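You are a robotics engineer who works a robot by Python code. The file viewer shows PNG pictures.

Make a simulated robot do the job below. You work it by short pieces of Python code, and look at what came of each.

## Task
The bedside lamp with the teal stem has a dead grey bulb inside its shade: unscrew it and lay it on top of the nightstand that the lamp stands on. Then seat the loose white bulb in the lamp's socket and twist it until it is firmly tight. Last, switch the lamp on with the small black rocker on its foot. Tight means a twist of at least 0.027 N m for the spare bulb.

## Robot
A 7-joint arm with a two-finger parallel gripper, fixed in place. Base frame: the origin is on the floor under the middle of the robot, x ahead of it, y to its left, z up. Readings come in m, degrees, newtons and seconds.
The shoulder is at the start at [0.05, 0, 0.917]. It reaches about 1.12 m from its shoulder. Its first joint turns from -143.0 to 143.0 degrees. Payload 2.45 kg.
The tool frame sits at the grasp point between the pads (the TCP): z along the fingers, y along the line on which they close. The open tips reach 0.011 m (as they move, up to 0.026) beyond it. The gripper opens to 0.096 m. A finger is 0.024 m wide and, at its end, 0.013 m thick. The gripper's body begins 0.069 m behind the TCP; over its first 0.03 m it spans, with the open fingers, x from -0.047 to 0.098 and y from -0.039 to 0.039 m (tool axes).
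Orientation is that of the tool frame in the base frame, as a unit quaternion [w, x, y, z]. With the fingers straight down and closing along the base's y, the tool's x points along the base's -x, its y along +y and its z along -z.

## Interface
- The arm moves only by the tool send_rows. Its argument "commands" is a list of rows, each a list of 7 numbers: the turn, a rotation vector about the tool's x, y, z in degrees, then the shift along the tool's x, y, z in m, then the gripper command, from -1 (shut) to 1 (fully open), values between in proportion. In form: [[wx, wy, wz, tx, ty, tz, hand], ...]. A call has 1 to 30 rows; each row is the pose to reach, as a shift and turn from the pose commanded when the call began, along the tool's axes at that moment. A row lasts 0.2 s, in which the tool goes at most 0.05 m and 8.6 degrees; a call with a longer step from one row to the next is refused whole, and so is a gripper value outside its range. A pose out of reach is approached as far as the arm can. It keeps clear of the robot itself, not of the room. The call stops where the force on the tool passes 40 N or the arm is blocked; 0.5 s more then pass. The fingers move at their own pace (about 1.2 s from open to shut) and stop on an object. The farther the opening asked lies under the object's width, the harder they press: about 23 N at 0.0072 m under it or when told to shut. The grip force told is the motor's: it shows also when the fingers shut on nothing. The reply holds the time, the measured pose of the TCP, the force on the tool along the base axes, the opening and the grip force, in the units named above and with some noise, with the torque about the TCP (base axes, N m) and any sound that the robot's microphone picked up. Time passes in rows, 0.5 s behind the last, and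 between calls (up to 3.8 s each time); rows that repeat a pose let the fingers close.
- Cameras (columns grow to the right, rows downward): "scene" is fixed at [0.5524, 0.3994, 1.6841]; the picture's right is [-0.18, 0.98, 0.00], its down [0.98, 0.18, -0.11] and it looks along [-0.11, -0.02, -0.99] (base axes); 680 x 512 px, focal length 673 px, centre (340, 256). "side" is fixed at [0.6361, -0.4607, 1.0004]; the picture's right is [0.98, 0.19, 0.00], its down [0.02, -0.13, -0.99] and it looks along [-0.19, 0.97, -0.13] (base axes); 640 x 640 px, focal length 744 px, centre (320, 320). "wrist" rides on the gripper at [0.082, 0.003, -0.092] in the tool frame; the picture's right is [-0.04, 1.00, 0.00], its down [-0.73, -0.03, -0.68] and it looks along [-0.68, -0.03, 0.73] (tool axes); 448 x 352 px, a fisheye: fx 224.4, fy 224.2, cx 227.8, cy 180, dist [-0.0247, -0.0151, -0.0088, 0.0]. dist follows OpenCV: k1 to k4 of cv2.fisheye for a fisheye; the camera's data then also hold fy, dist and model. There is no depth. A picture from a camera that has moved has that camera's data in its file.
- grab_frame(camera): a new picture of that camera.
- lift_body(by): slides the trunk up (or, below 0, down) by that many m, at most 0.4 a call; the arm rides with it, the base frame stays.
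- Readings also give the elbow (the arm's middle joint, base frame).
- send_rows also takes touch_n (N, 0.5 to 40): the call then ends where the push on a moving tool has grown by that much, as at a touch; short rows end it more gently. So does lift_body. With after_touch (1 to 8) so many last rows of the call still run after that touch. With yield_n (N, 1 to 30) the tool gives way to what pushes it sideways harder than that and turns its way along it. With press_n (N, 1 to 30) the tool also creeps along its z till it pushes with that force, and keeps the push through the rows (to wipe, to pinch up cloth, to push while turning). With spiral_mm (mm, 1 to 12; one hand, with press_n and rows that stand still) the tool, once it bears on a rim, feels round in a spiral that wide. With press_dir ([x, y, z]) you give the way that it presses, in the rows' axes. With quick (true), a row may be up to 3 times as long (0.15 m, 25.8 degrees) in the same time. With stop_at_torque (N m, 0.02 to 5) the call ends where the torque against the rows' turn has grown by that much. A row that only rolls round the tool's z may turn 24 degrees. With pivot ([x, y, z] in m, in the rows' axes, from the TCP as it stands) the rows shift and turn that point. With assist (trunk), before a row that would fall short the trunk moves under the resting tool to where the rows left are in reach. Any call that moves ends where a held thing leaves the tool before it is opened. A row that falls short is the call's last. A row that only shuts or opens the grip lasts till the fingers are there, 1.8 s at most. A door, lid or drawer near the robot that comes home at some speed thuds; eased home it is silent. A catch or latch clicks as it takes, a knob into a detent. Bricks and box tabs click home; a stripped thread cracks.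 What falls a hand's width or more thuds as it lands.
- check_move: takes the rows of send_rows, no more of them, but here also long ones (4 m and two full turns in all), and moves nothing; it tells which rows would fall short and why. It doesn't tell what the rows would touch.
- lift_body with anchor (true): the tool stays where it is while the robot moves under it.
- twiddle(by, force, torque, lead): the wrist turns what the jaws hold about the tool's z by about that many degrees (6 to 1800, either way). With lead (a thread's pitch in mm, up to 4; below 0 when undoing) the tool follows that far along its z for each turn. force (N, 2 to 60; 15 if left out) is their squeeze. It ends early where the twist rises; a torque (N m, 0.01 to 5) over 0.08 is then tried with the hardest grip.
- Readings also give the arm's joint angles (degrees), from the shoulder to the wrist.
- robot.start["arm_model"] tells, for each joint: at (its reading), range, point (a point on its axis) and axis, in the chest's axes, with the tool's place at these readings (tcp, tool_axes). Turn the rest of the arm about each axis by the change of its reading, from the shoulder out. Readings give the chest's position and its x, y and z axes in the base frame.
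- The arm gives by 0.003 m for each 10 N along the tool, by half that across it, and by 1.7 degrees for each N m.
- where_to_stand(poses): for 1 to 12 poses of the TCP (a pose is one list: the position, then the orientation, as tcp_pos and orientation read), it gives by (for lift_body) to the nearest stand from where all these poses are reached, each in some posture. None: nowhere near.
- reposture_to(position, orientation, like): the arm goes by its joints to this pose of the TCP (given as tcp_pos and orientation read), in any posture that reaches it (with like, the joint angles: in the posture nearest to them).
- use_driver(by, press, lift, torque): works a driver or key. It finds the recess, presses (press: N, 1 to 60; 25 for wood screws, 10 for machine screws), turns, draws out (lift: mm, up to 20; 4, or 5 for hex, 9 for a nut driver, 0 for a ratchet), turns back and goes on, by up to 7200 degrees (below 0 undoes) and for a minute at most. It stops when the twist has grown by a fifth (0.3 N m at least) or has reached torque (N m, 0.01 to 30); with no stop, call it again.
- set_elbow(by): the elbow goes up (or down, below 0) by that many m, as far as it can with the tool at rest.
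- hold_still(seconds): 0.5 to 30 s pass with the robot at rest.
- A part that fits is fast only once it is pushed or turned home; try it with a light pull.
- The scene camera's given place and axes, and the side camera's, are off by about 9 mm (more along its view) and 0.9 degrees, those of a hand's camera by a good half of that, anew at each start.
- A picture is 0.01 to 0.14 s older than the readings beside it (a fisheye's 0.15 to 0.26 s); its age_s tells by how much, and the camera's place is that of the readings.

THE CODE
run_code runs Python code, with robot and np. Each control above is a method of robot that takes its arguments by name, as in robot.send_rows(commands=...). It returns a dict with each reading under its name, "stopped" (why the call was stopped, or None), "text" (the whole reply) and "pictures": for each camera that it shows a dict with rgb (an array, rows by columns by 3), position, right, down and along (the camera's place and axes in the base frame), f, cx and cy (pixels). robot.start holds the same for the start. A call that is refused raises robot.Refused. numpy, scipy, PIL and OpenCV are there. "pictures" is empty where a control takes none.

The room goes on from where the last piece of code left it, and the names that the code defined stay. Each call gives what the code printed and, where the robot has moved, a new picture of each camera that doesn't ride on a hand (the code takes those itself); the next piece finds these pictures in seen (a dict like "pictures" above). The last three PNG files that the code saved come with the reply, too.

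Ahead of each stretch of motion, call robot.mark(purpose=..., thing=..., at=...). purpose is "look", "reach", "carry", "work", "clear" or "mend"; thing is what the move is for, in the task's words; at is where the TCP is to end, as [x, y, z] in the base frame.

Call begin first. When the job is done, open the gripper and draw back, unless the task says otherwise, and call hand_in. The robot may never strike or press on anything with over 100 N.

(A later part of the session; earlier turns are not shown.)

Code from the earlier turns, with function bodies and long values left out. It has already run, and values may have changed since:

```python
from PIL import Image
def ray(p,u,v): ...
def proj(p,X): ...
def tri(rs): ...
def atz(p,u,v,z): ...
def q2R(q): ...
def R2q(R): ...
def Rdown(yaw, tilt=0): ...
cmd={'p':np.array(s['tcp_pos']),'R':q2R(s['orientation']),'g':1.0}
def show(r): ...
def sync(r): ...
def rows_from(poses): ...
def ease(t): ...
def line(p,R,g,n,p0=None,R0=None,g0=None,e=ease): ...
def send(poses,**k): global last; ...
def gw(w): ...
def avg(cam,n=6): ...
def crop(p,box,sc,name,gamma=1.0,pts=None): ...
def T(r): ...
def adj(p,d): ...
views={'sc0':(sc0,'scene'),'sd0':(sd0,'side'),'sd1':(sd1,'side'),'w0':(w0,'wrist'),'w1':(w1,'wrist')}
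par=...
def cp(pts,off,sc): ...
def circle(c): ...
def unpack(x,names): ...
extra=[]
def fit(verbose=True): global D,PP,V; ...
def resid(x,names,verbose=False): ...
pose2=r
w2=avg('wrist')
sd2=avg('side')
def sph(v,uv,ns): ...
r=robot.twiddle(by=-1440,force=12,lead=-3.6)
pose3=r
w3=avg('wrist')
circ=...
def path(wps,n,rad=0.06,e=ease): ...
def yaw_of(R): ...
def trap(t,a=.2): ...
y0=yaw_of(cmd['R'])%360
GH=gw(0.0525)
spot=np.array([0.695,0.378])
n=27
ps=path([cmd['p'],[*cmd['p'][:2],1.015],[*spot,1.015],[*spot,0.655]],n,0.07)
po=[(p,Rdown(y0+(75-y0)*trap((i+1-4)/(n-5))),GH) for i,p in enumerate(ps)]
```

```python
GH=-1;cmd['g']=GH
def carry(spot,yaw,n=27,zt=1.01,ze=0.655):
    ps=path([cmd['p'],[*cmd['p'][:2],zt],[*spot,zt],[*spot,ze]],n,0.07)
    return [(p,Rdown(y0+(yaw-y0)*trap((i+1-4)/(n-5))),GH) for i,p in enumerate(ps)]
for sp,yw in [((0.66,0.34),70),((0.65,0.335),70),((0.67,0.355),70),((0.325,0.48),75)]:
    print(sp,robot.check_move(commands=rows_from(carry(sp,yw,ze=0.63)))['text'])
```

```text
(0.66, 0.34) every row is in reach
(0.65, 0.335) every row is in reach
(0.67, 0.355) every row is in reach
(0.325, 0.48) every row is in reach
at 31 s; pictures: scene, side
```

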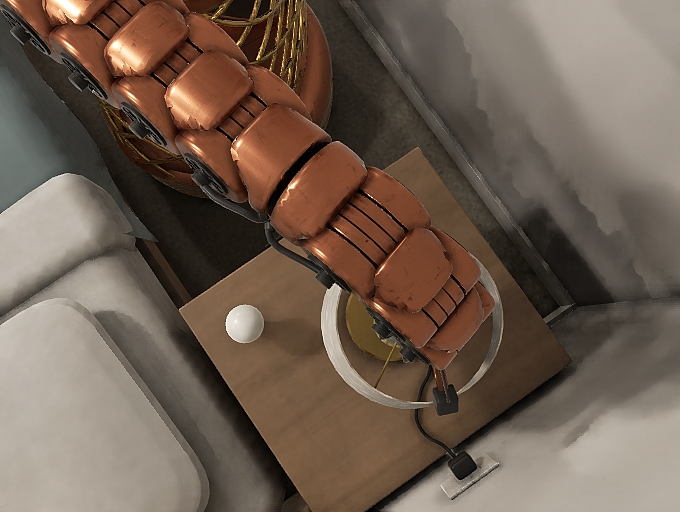

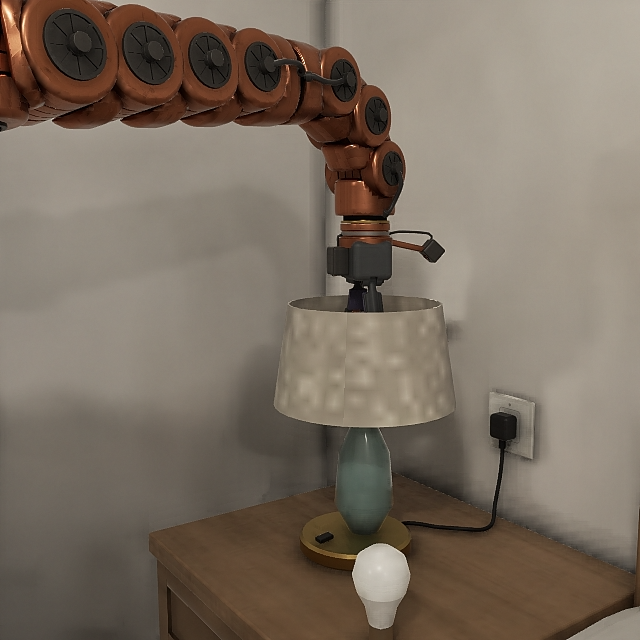

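```python
spot=(0.66,0.345)
robot.mark(purpose='carry',thing='dead grey bulb to the top of the nightstand',at=[0.66,0.345,0.635])
r=send(carry(spot,70,ze=0.652));pose4=r
w4=avg('wrist');sd4=avg('side');crop(w4,(0,0,448,352),3,'a.png',0.8);crop(sd4,(330,430,560,640),5,'b.png',0.7)
```

```text
time_s: 36.4
tcp_pos: [0.6602, 0.3458, 0.6506]
orientation: [-0.004, -0.574, 0.819, -0.002]
wrist_force: [0.4, 0.0, -0.1]
ft_torque: [-0.04, -0.03, 0.0]
width: 0.0587
grasp_force: 22.7
joint angles: [-30.1, 31.2, 0.4, 5.3, -0.2, 21.9, -40.6]
elbow: [0.4931, 0.2518, 1.0328]
joints allow a turn about the tool's z of: [220.0, -140.0]
trunk travel left (down, up): [-0.579, 0.061]
chest position: [0.0009, 0.0001, 1.0036]
chest axes: [[1.0, 0.0, -0.0001], [0.0, 1.0, -0.0003], [0.0001, 0.0003, 1.0]]
at 36 s; pictures: scene, side, a.png, b.png
```

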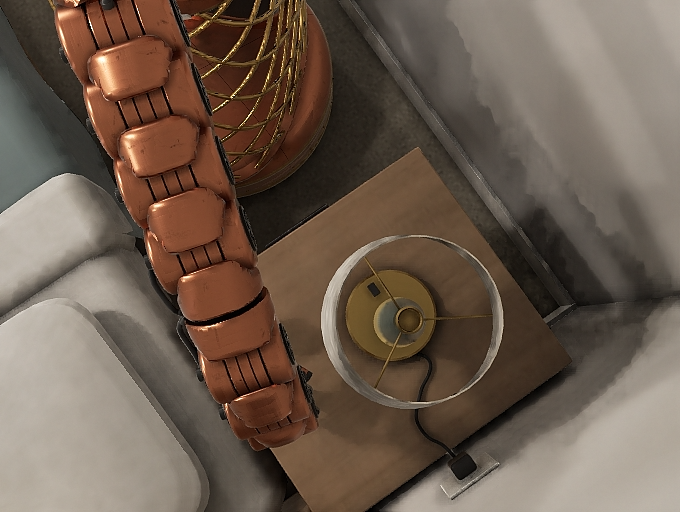

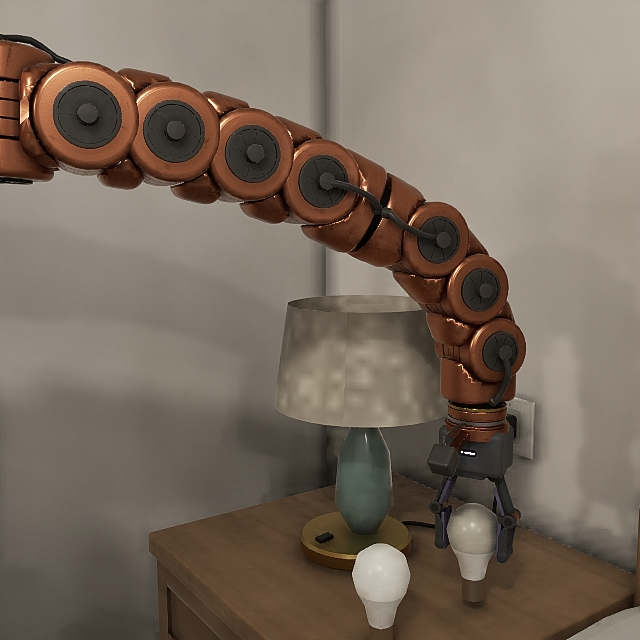

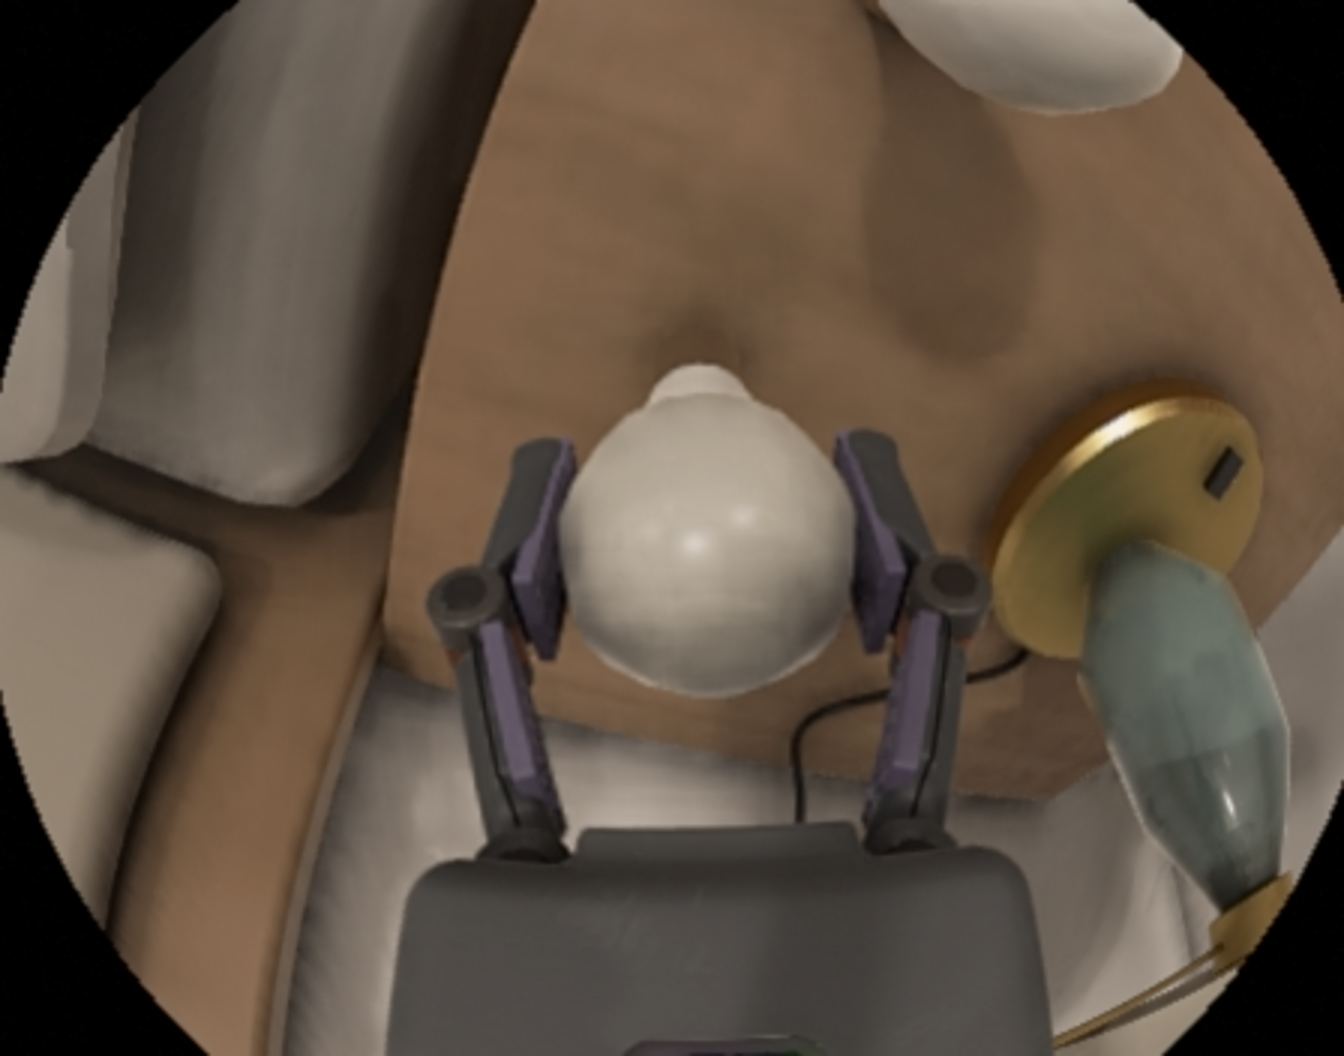

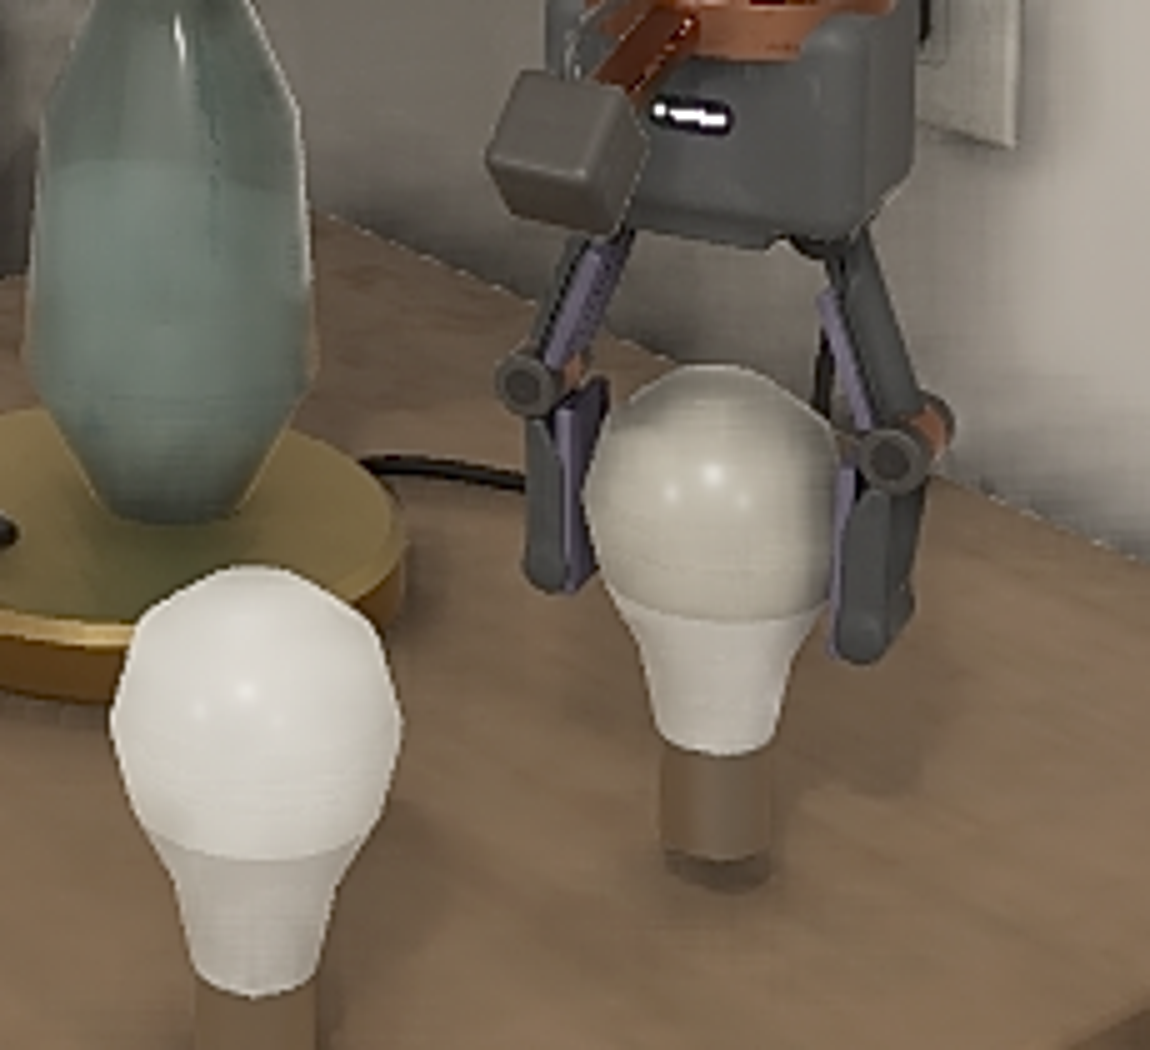

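```python
sc4=avg('scene')
sync(pose4)
r=send(line([0.66,0.3455,0.622],Rdown(70),GH,12,e=lambda t:t),touch_n=2.5);pose5=r
w5=avg('wrist');sd5=avg('side');crop(w5,(0,0,448,352),3,'a.png',0.8);crop(sd5,(420,490,540,640),8,'b.png',0.7,proj(V['sd1'],[T(r)[0]+[0,0,-z] for z in np.arange(-.03,.091,.01)]))
```

```text
time_s: 38.6
tcp_pos: [0.6595, 0.3429, 0.6371]
orientation: [-0.001, -0.573, 0.819, 0.0]
wrist_force: [0.6, -0.3, 0.7]
ft_torque: [0.02, -0.03, -0.01]
width: 0.0587
grasp_force: 22.7
joint angles: [-32.7, 31.6, 2.3, 5.2, 0.4, 21.5, -42.0]
elbow: [0.4908, 0.2527, 1.0207]
joints allow a turn about the tool's z of: [220.0, -140.0]
trunk travel left (down, up): [-0.578, 0.062]
chest position: [-0.0013, -0.0005, 1.0039]
chest axes: [[1.0, 0.0001, 0.0], [-0.0001, 1.0, -0.0002], [0.0, 0.0002, 1.0]]
stopped in row 8: the force on the tool changed by as much as was asked; the commanded pose now lies on the row's line, as far along as the tool got
at 39 s; pictures: scene, side, a.png, b.png
```

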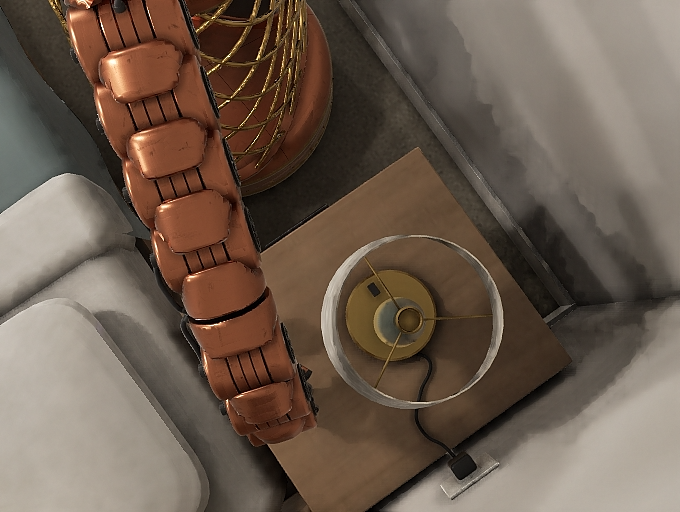

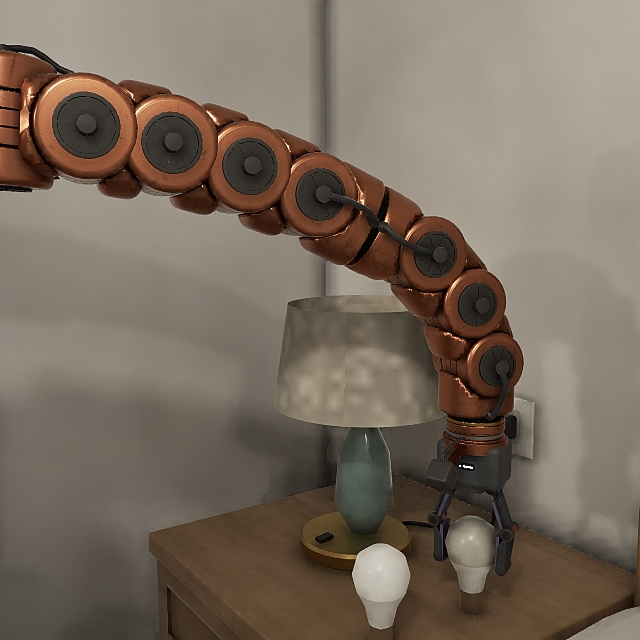

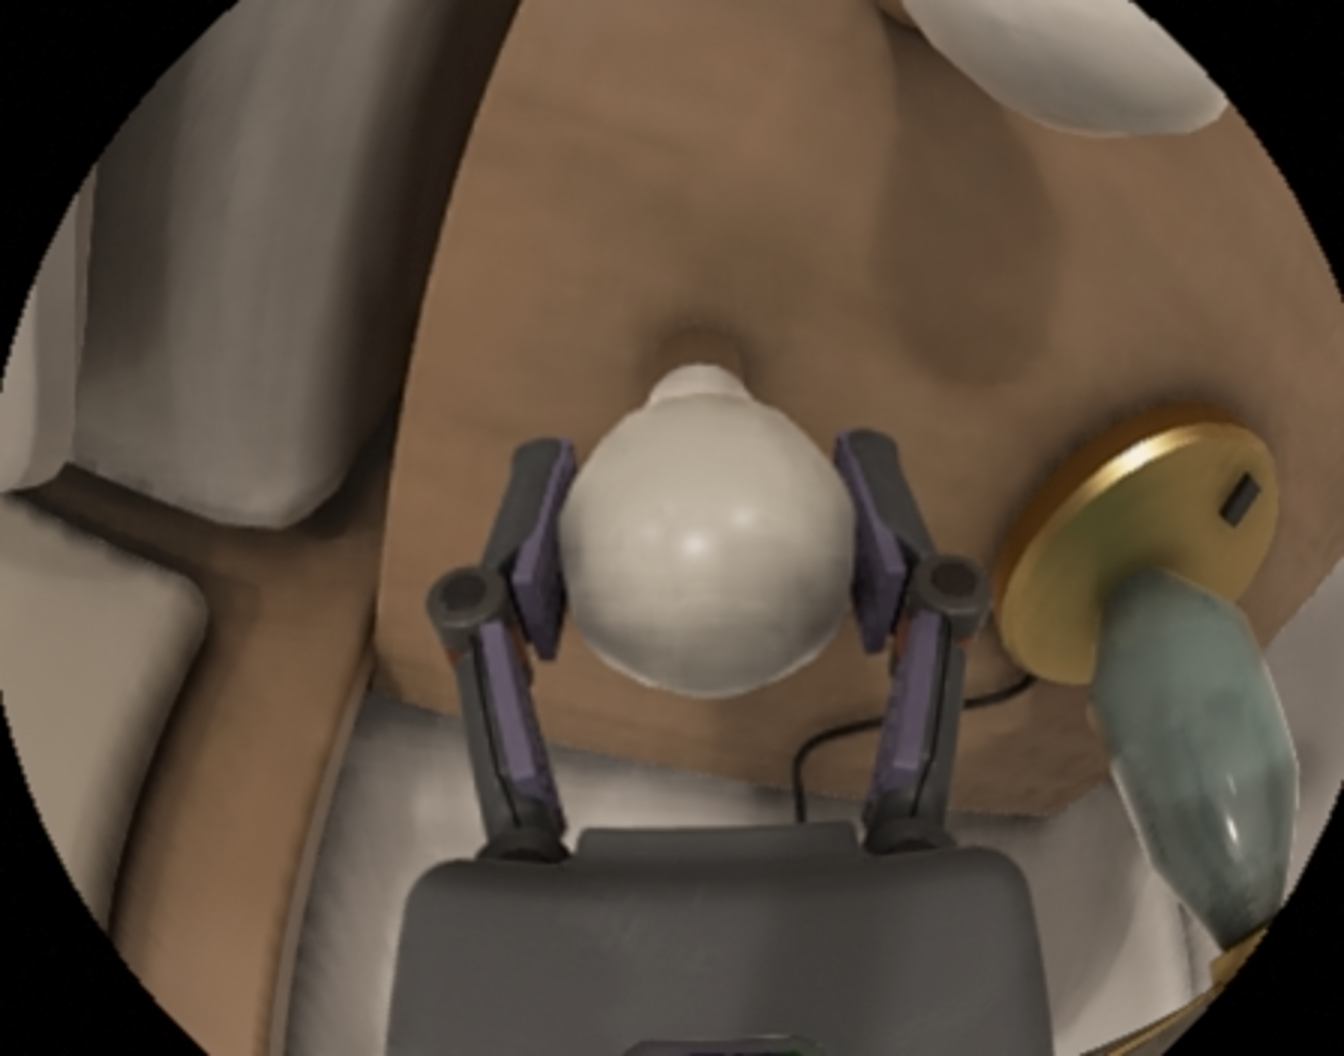

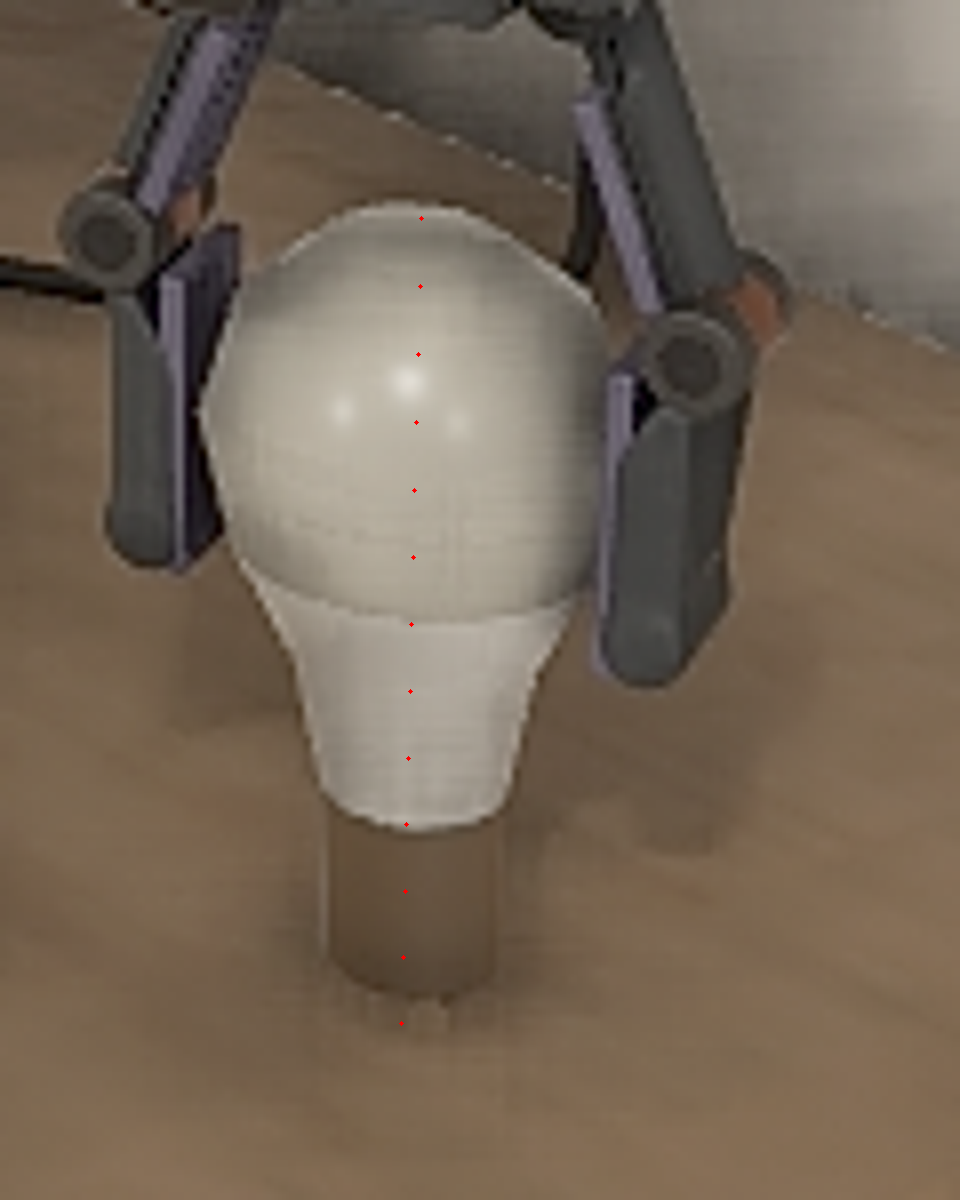

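```python
robot.mark(purpose='clear',thing='dead grey bulb',at=[0.66,0.343,0.637])
GO=gw(0.086)
send([(cmd['p'],cmd['R'],GO)])
robot.mark(purpose='reach',thing='loose white bulb',at=[0.566,0.255,0.637])
ps=path([cmd['p'],[*cmd['p'][:2],0.72],[0.566,0.255,0.72],[0.566,0.255,0.637]],14,0.04)
r=send([(p,Rdown(70),GO) for p in ps]);pose6=r
w6=avg('wrist');sd6=avg('side');crop(w6,(0,0,448,352),3,'a.png',0.8);crop(sd6,(320,490,540,640),6,'b.png',0.7,proj(V['sd1'],[T(r)[0]+[0,0,-z] for z in np.arange(-.03,.091,.01)]))
```

```text
time_s: 39.3
tcp_pos: [0.6582, 0.3438, 0.6372]
orientation: [-0.001, -0.573, 0.819, 0.0]
wrist_force: [0.0, 0.3, 0.4]
mean force: [0.16, 0.31, 0.08]
ft_torque: [0.02, -0.05, 0.01]
width: 0.0863
grasp_force: 0.0
joint angles: [-32.8, 31.6, 2.3, 5.3, 0.3, 21.4, -41.9]
elbow: [0.4917, 0.2547, 1.0244]
joints allow a turn about the tool's z of: [220.0, -140.0]
trunk travel left (down, up): [-0.578, 0.062]
chest position: [-0.0012, -0.0005, 1.0039]
chest axes: [[1.0, 0.0, -0.0001], [0.0, 1.0, -0.0002], [0.0001, 0.0002, 1.0]]
time_s: 42.4
tcp_pos: [0.5662, 0.2568, 0.637]
orientation: [0.0, -0.573, 0.819, 0.0]
wrist_force: [0.2, 0.5, 0.1]
ft_torque: [-0.01, 0.0, -0.01]
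width: 0.0863
grasp_force: 0.1
joint angles: [-29.5, 24.8, 2.7, 18.6, -2.9, 10.4, -43.2]
elbow: [0.4708, 0.2098, 1.0917]
joints allow a turn about the tool's z of: [210.0, -130.0]
trunk travel left (down, up): [-0.578, 0.062]
chest position: [-0.0012, -0.0004, 1.0039]
chest axes: [[1.0, 0.0, -0.0001], [0.0, 1.0, -0.0003], [0.0001, 0.0003, 1.0]]
at 42 s; pictures: scene, side, a.png, b.png
```

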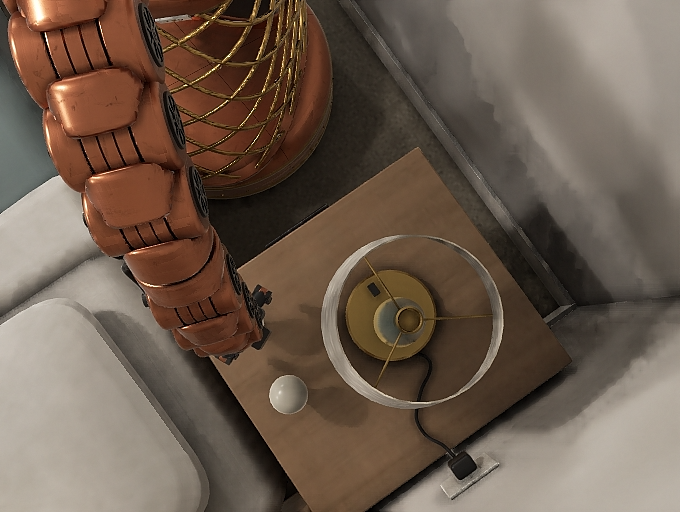

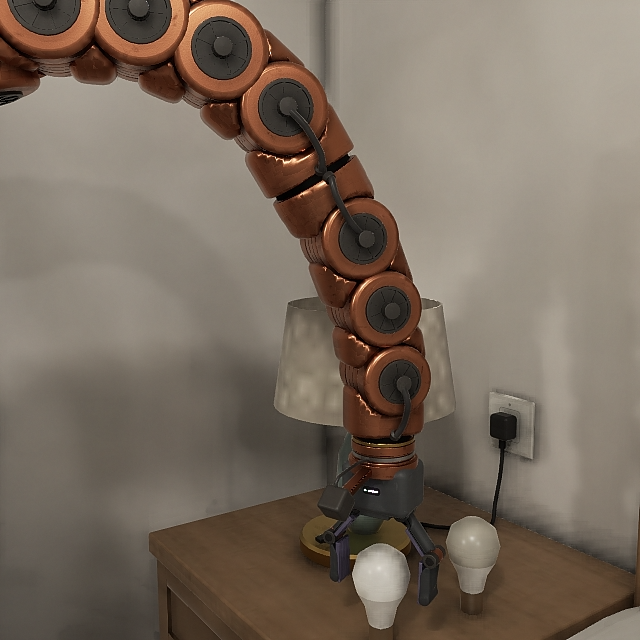

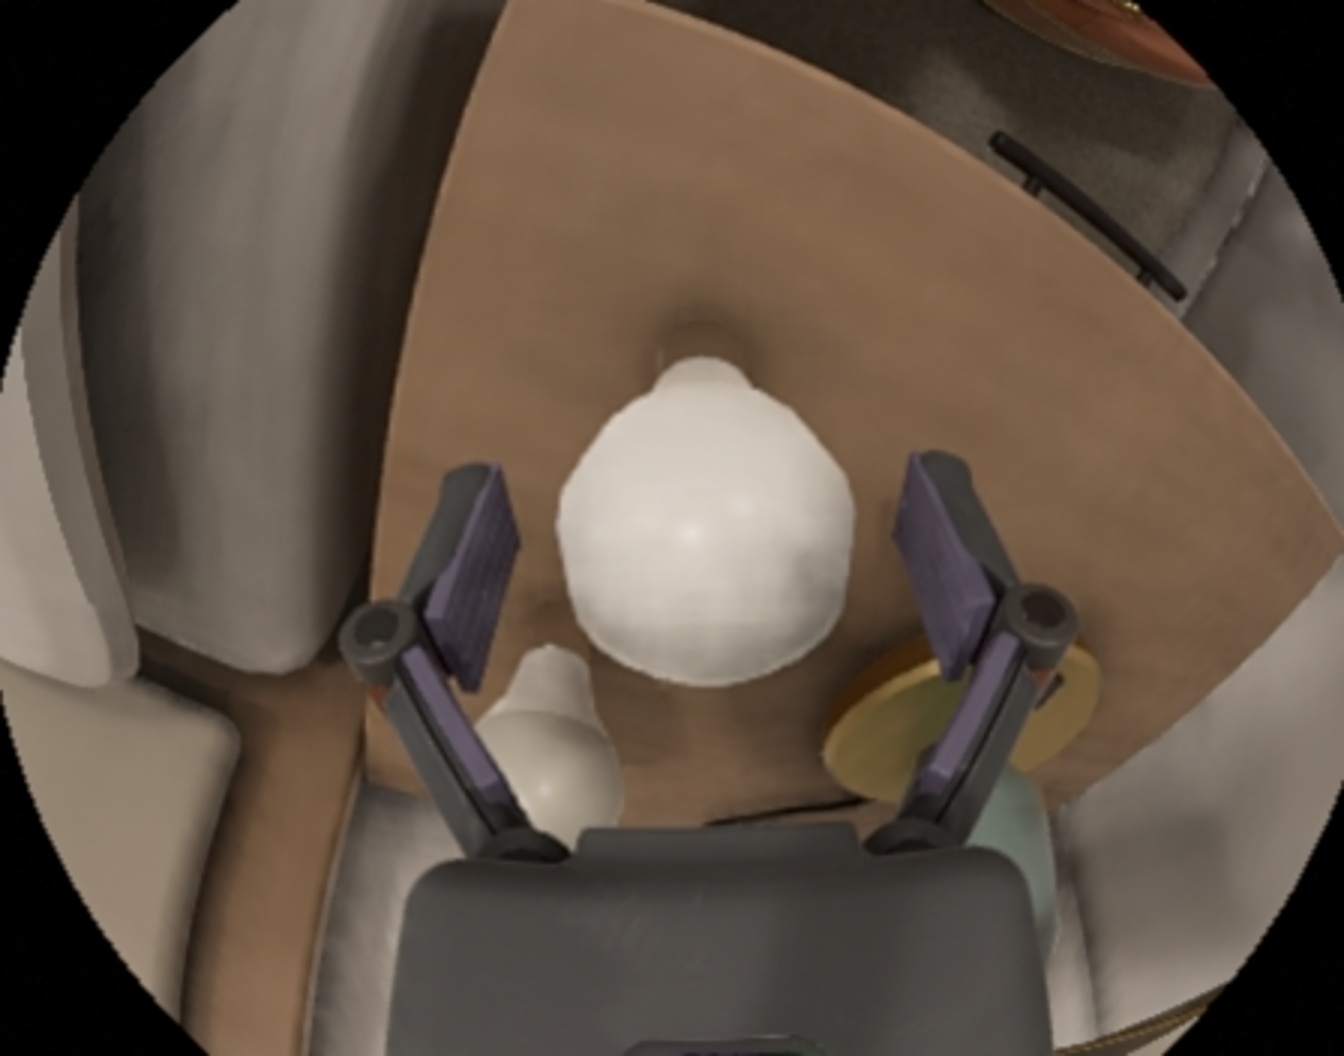

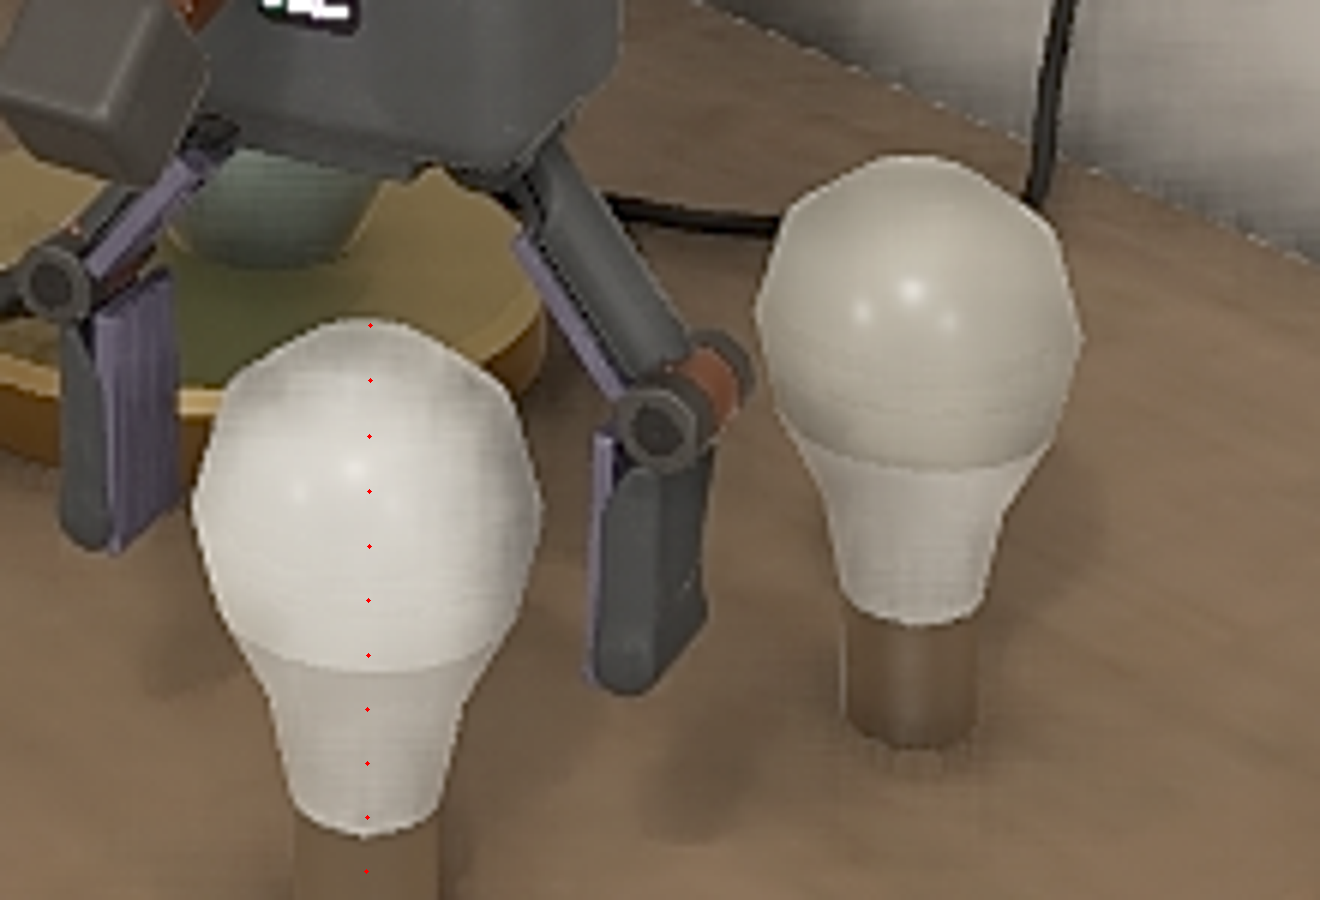

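```python
sync(pose6)
GW=gw(0.054)
tg=cmd['p']+cmd['R'].apply([0.002,0,0.0003])
r=send([(tg,Rdown(70),gw(0.072)),(tg,Rdown(70),GW),(tg,Rdown(70),GW)]);pose7=r
w7=avg('wrist')
Image.fromarray(np.hstack([crop(w5,(160,90,310,250),4,None,0.8),crop(w7,(160,90,310,250),4,None,0.8)])).save('a.png')
par.update(sz=.785,so=.02,si=.016)
circ+=[('w2',('lx','ly','sz','so'),cp([(570,242),(428,370),(705,350),(470,285),(668,280)],(140,70),6)),('w2',('lx','ly','sz','si'),cp([(570,280),(460,355),(680,345)],(140,70),6)),
('w3',('lx','ly','sz','so'),cp([(694,323),(628,385),(762,380)],(0,0),3))]
fit(False)
crop(sc4,(370,285,450,360),12,'b.png',0.8,np.vstack([proj(V['sc0'],circle([PP['lx'],PP['ly'],PP['sz'],PP[k]])[::20]) for k in ('so','si')]))
```

```text
time_s: 43.7
tcp_pos: [0.5648, 0.2548, 0.6377]
orientation: [0.0, -0.573, 0.819, 0.0]
wrist_force: [0.1, 0.5, -0.7]
mean force: [0.19, -0.08, 0.25]
ft_torque: [-0.01, 0.02, -0.06]
width: 0.0587
grasp_force: 11.0
joint angles: [-29.3, 24.6, 2.7, 18.8, -3.0, 10.2, -43.2]
elbow: [0.4703, 0.2083, 1.0943]
joints allow a turn about the tool's z of: [210.0, -130.0]
trunk travel left (down, up): [-0.578, 0.062]
chest position: [-0.0013, -0.0005, 1.0039]
chest axes: [[1.0, 0.0, 0.0], [0.0, 1.0, -0.0002], [0.0, 0.0002, 1.0]]
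{'scene': array([-0.0109,  0.0001, -0.0094,  0.0034,  0.0138, -0.0026]), 'side': array([-0.0028,  0.0029, -0.0061, -0.0022,  0.0084,  0.0055]), 'wrist': array([-0.0049, -0.0035, -0.0131,  0.0027, -0.0052, -0.0015])}
{'lx': (0.5198, 0.0001), 'ly': (0.4913, 0.0001), 'zt': (0.889, 0.0008), 'rt': (0.0994, 0.0003), 'zb': (0.7558, 0.0009), 'rb': (0.1195, 0.0004), 'gz': (0.8337, 0.0017), 'br': (0.0302, 0.0002), 'wx': (0.566, 0.0008), 'wy': (0.2548, 0.001), 'wz': (0.6345, 0.0016), 'fx': (0.5089, 0.0004), 'fy': (0.4821, 0.0004), 'fz': (0.575, 0.0013), 'fr': (0.0754, 0.0003), 'a': (0.0118, 0.0002), 'pt': (0.0111, 0.0007), 'pr': (-0.0326, 0.0008), 'kx': (0.473, 0.0008), 'ky': (0.4463, 0.0011), 'kz': (0.5856, 0.0015), 'tz': (0.5529, 0.0022), 'c1x': (0.5616, 0.0018), 'c1y': (0.1311, 0.0021), 'c2x': (0.2125, 0.0016), 'c2y': (0.4829, 0.0022), 'yt': (0.0489, 0.0005), 'yr': (0.0498, 0.0005), 'sz': (0.7795, 0.0013), 'so': (0.019, 0.0003), 'si': (0.015, 0.0004)}
at 44 s; pictures: scene, side, a.png, b.png
```

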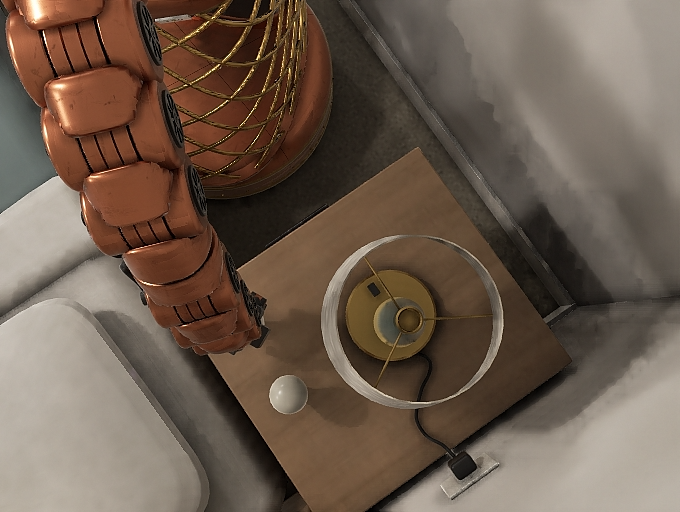

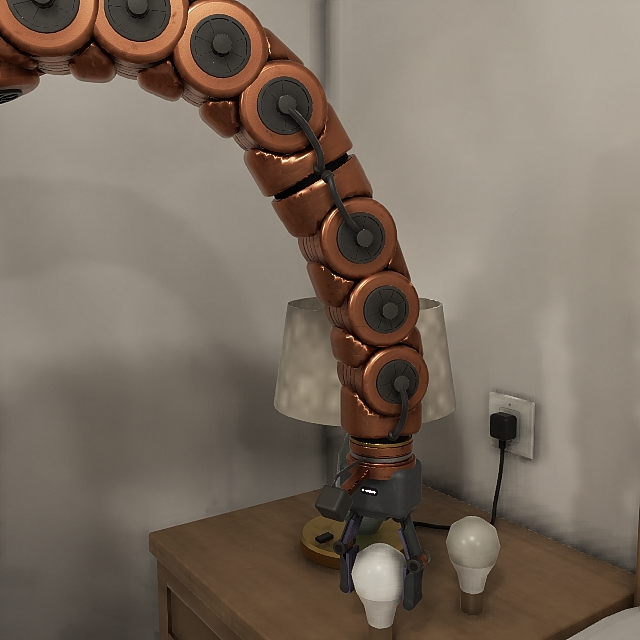

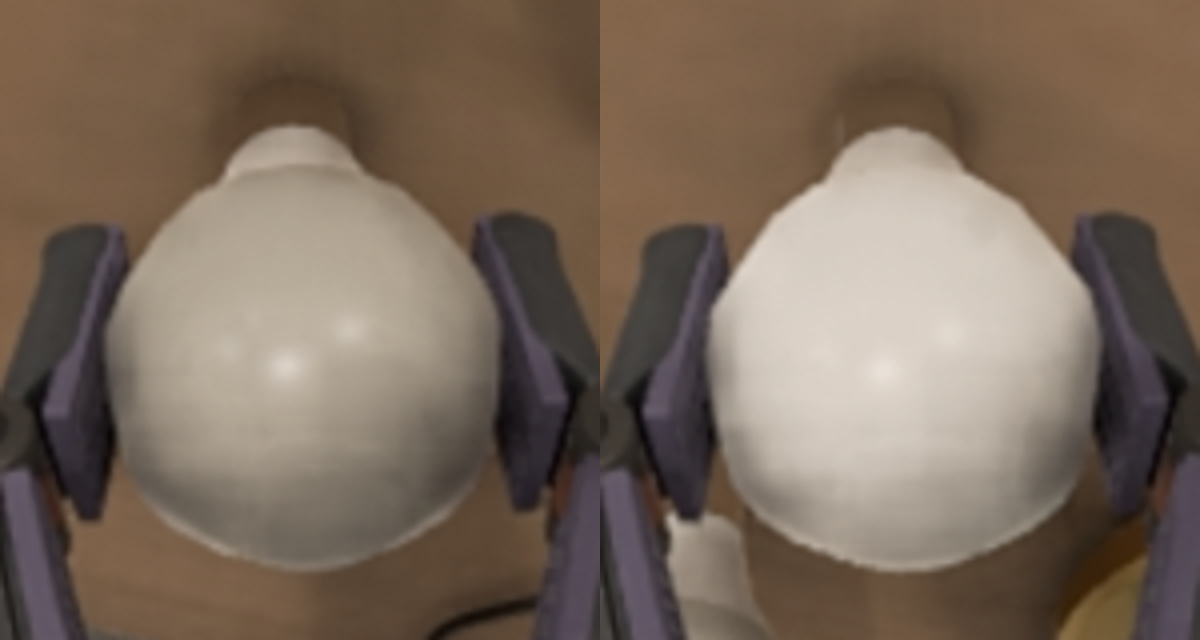

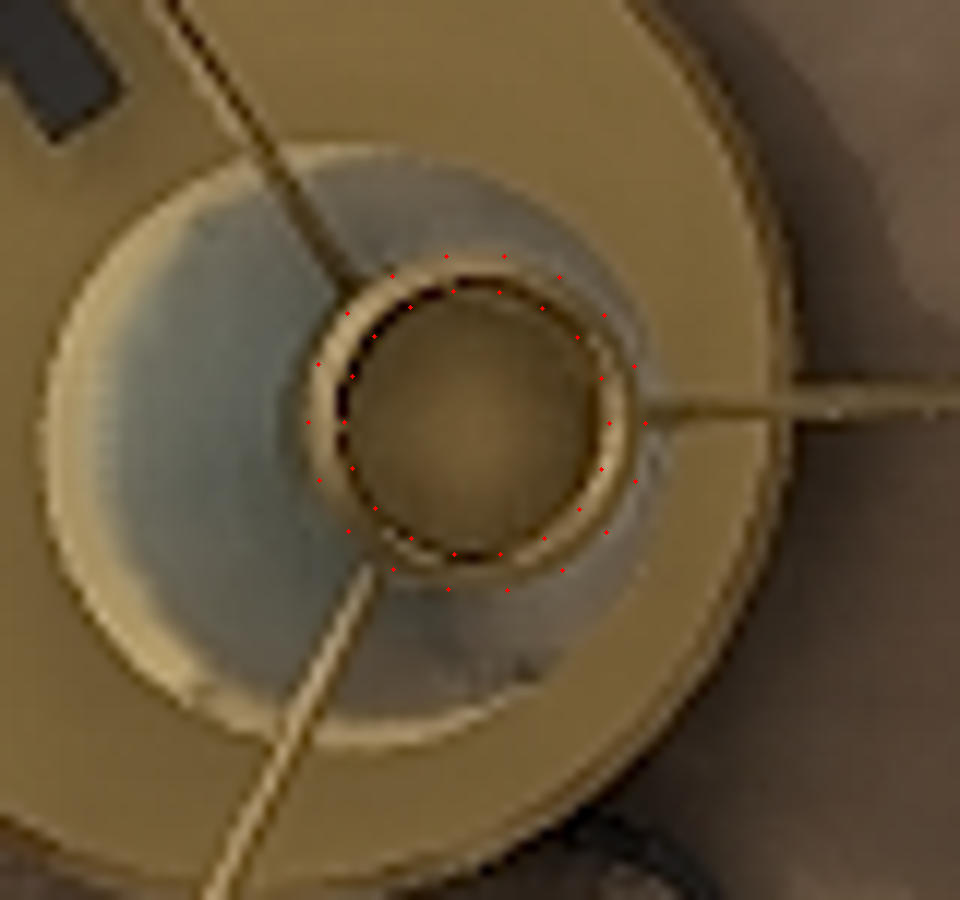

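```python
robot.mark(purpose='carry',thing='white bulb into the lamp socket',at=[0.5198,0.4908,0.841])
L=np.array([0.5198,0.4908])
sync(pose7)
ps=path([cmd['p'],[*cmd['p'][:2],1.01],[*L,1.01],[*L,0.872]],26,[0.09,0.07])
po=[(p,Rdown(70),GW) for p in ps]
c=robot.check_move(commands=rows_from(po));print(c['text'])
if 'every row' in c['text']:
    r=send(po);pose8=r
    w8=avg('wrist');v8=adj(w8,D['wrist'])
    p,R=T(r)
    pp=np.vstack([proj(v8,circle([PP['lx'],PP['ly'],PP['sz'],PP[k]])[::20]) for k in ('so',)]+[proj(v8,circle([PP[n] for n in ns])[::10]) for ns in [('lx','ly','zt','rt'),('lx','ly','zb','rb')]])
    crop(w8,(0,0,448,352),3,'a.png',0.8,pp)
    crop(w8,(190,70,280,150),12,'b.png',0.7,proj(v8,circle([*(p+R.apply([0,0,p[2]-.78]))[:2],.78,.019])[::20]))
```

```text
every row is in reach
time_s: 49.4
tcp_pos: [0.5165, 0.4891, 0.8694]
orientation: [0.0, -0.573, 0.819, 0.0]
wrist_force: [0.1, -0.1, 0.6]
ft_torque: [-0.02, 0.01, 0.03]
width: 0.0587
grasp_force: 10.9
joint angles: [-38.2, 21.5, -5.9, 10.1, 5.2, 24.9, -22.4]
elbow: [0.3736, 0.3334, 1.226]
joints allow a turn about the tool's z of: [210.0, -160.0]
trunk travel left (down, up): [-0.578, 0.062]
chest position: [-0.0013, -0.0004, 1.0039]
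chest axes: [[1.0, 0.0, 0.0], [0.0, 1.0, -0.0003], [0.0, 0.0003, 1.0]]
at 49 s; pictures: scene, side, a.png, b.png
```

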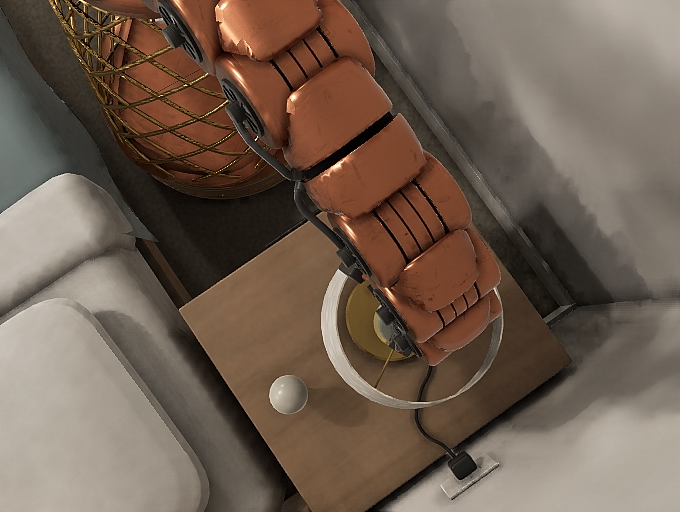

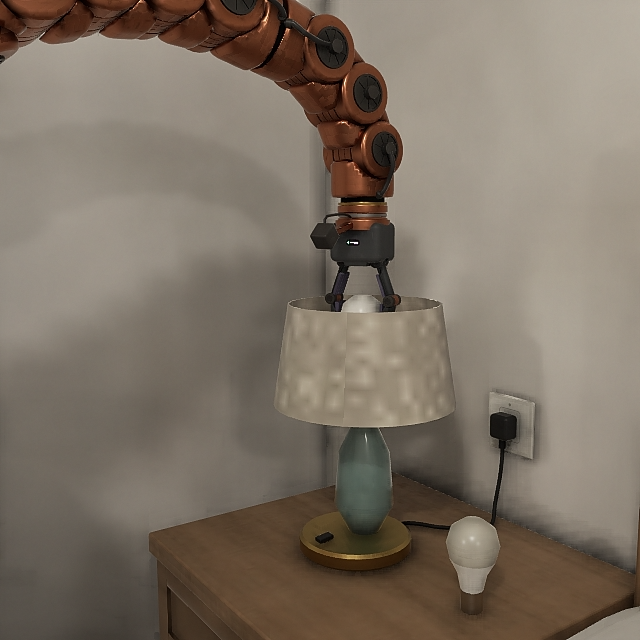

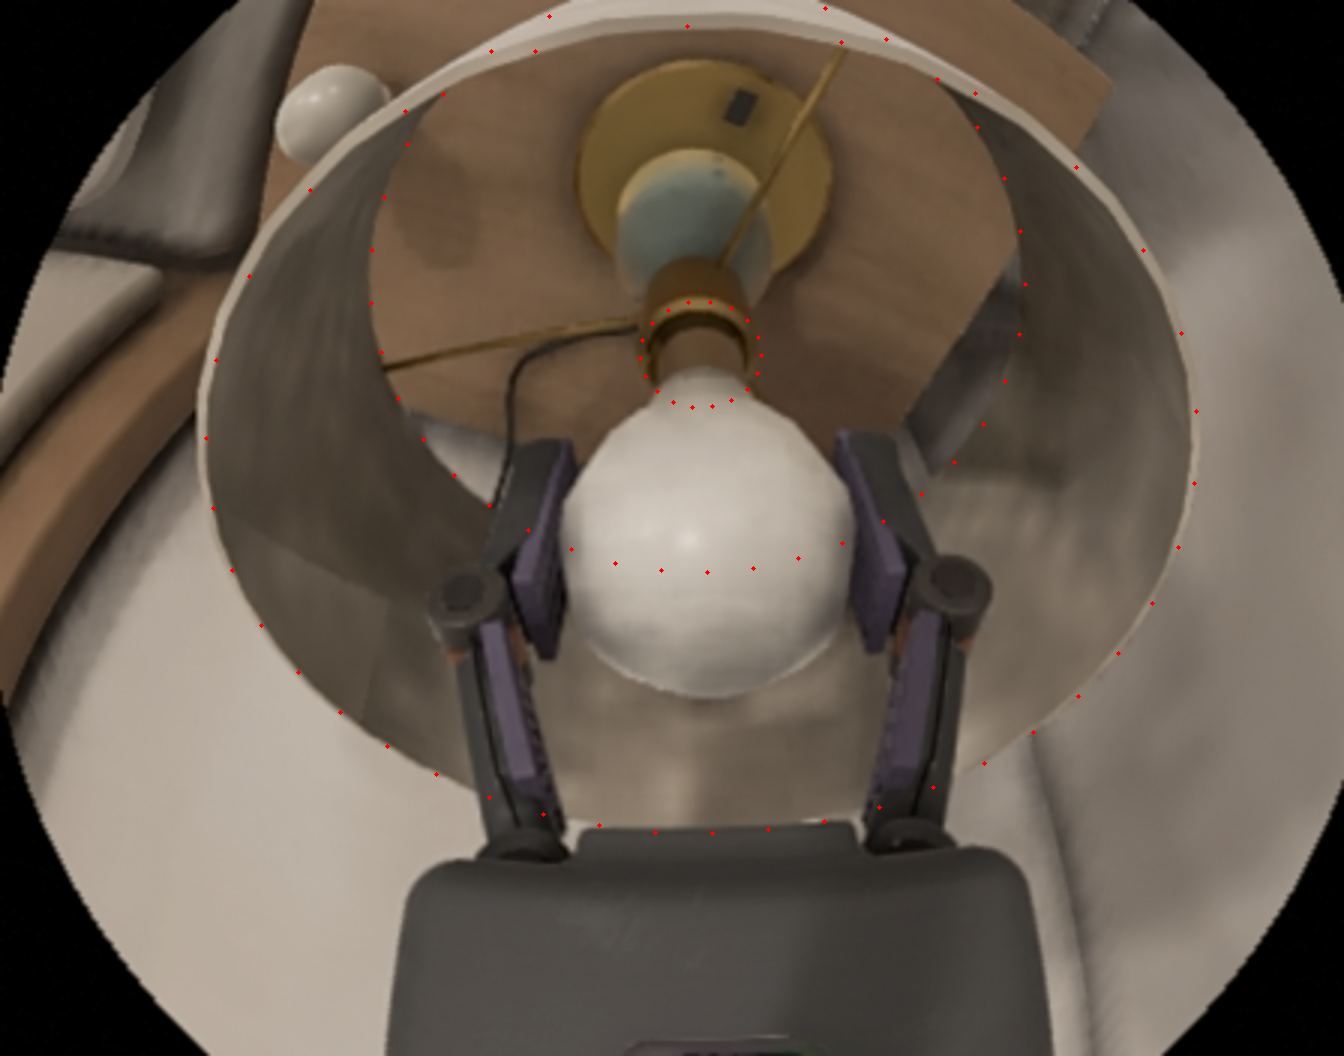

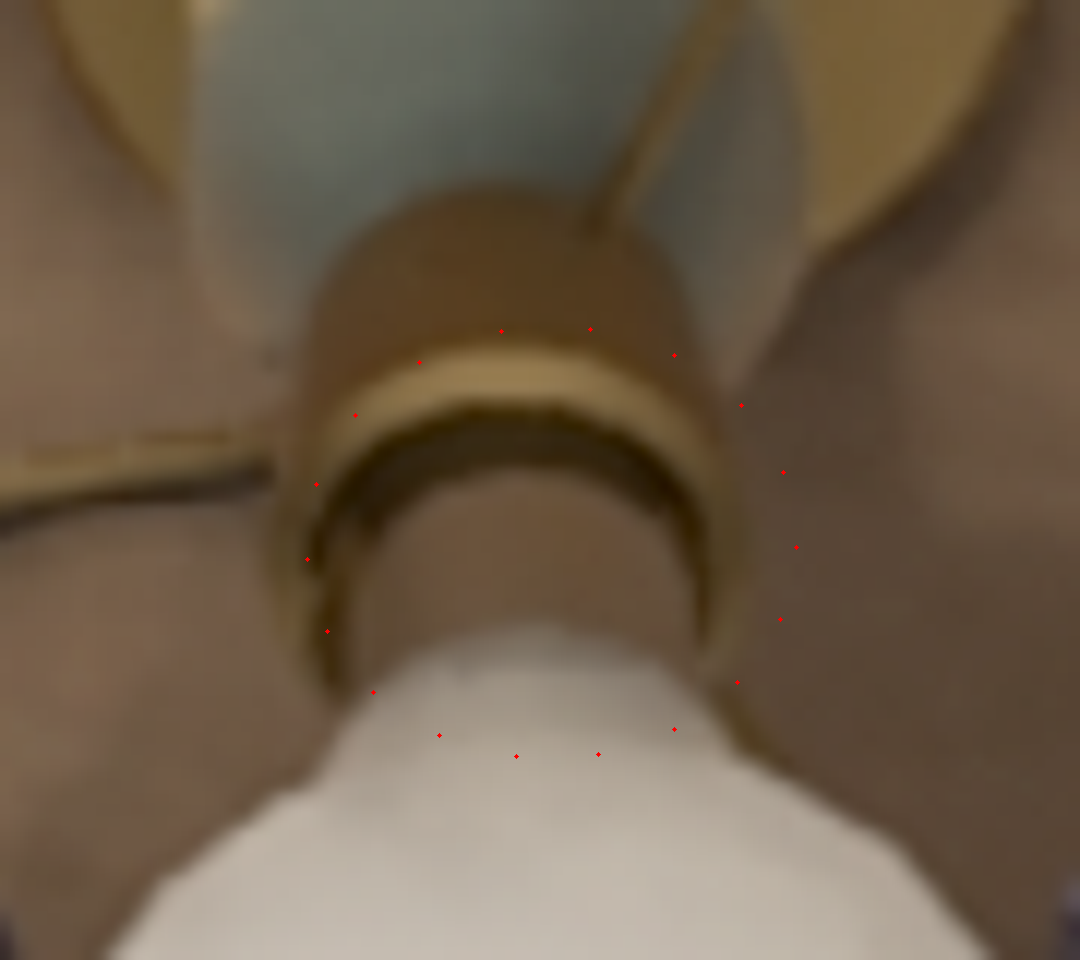

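```python
def tcirc(pose,z,r):
    p,R=T(pose);return p+R.apply(circle([0,0,z,r])[::20])
pp=np.vstack([proj(v8,tcirc(pose8,z,rr)) for z,rr in [(0.001,.03),(.055,.0135),(.081,.013)]])
pp7=np.vstack([proj(adj(w6,D['wrist']),tcirc(pose6,z,rr)) for z,rr in [(0.001,.03),(.055,.0135),(.081,.013)]])
Image.fromarray(np.hstack([crop(w8,(175,80,295,240),6,None,0.7,pp),crop(w6,(175,80,295,240),6,None,0.7,pp7)])).save('a.png')
sd8=avg('side')
crop(sd8,(280,180,450,330),7,'b.png',0.8,np.vstack([proj(V['sd1'],[[PP['lx'],PP['ly'],z] for z in np.arange(.86,1.05,.01)])]))
```

```text
at 49 s; pictures: a.png, b.png
```

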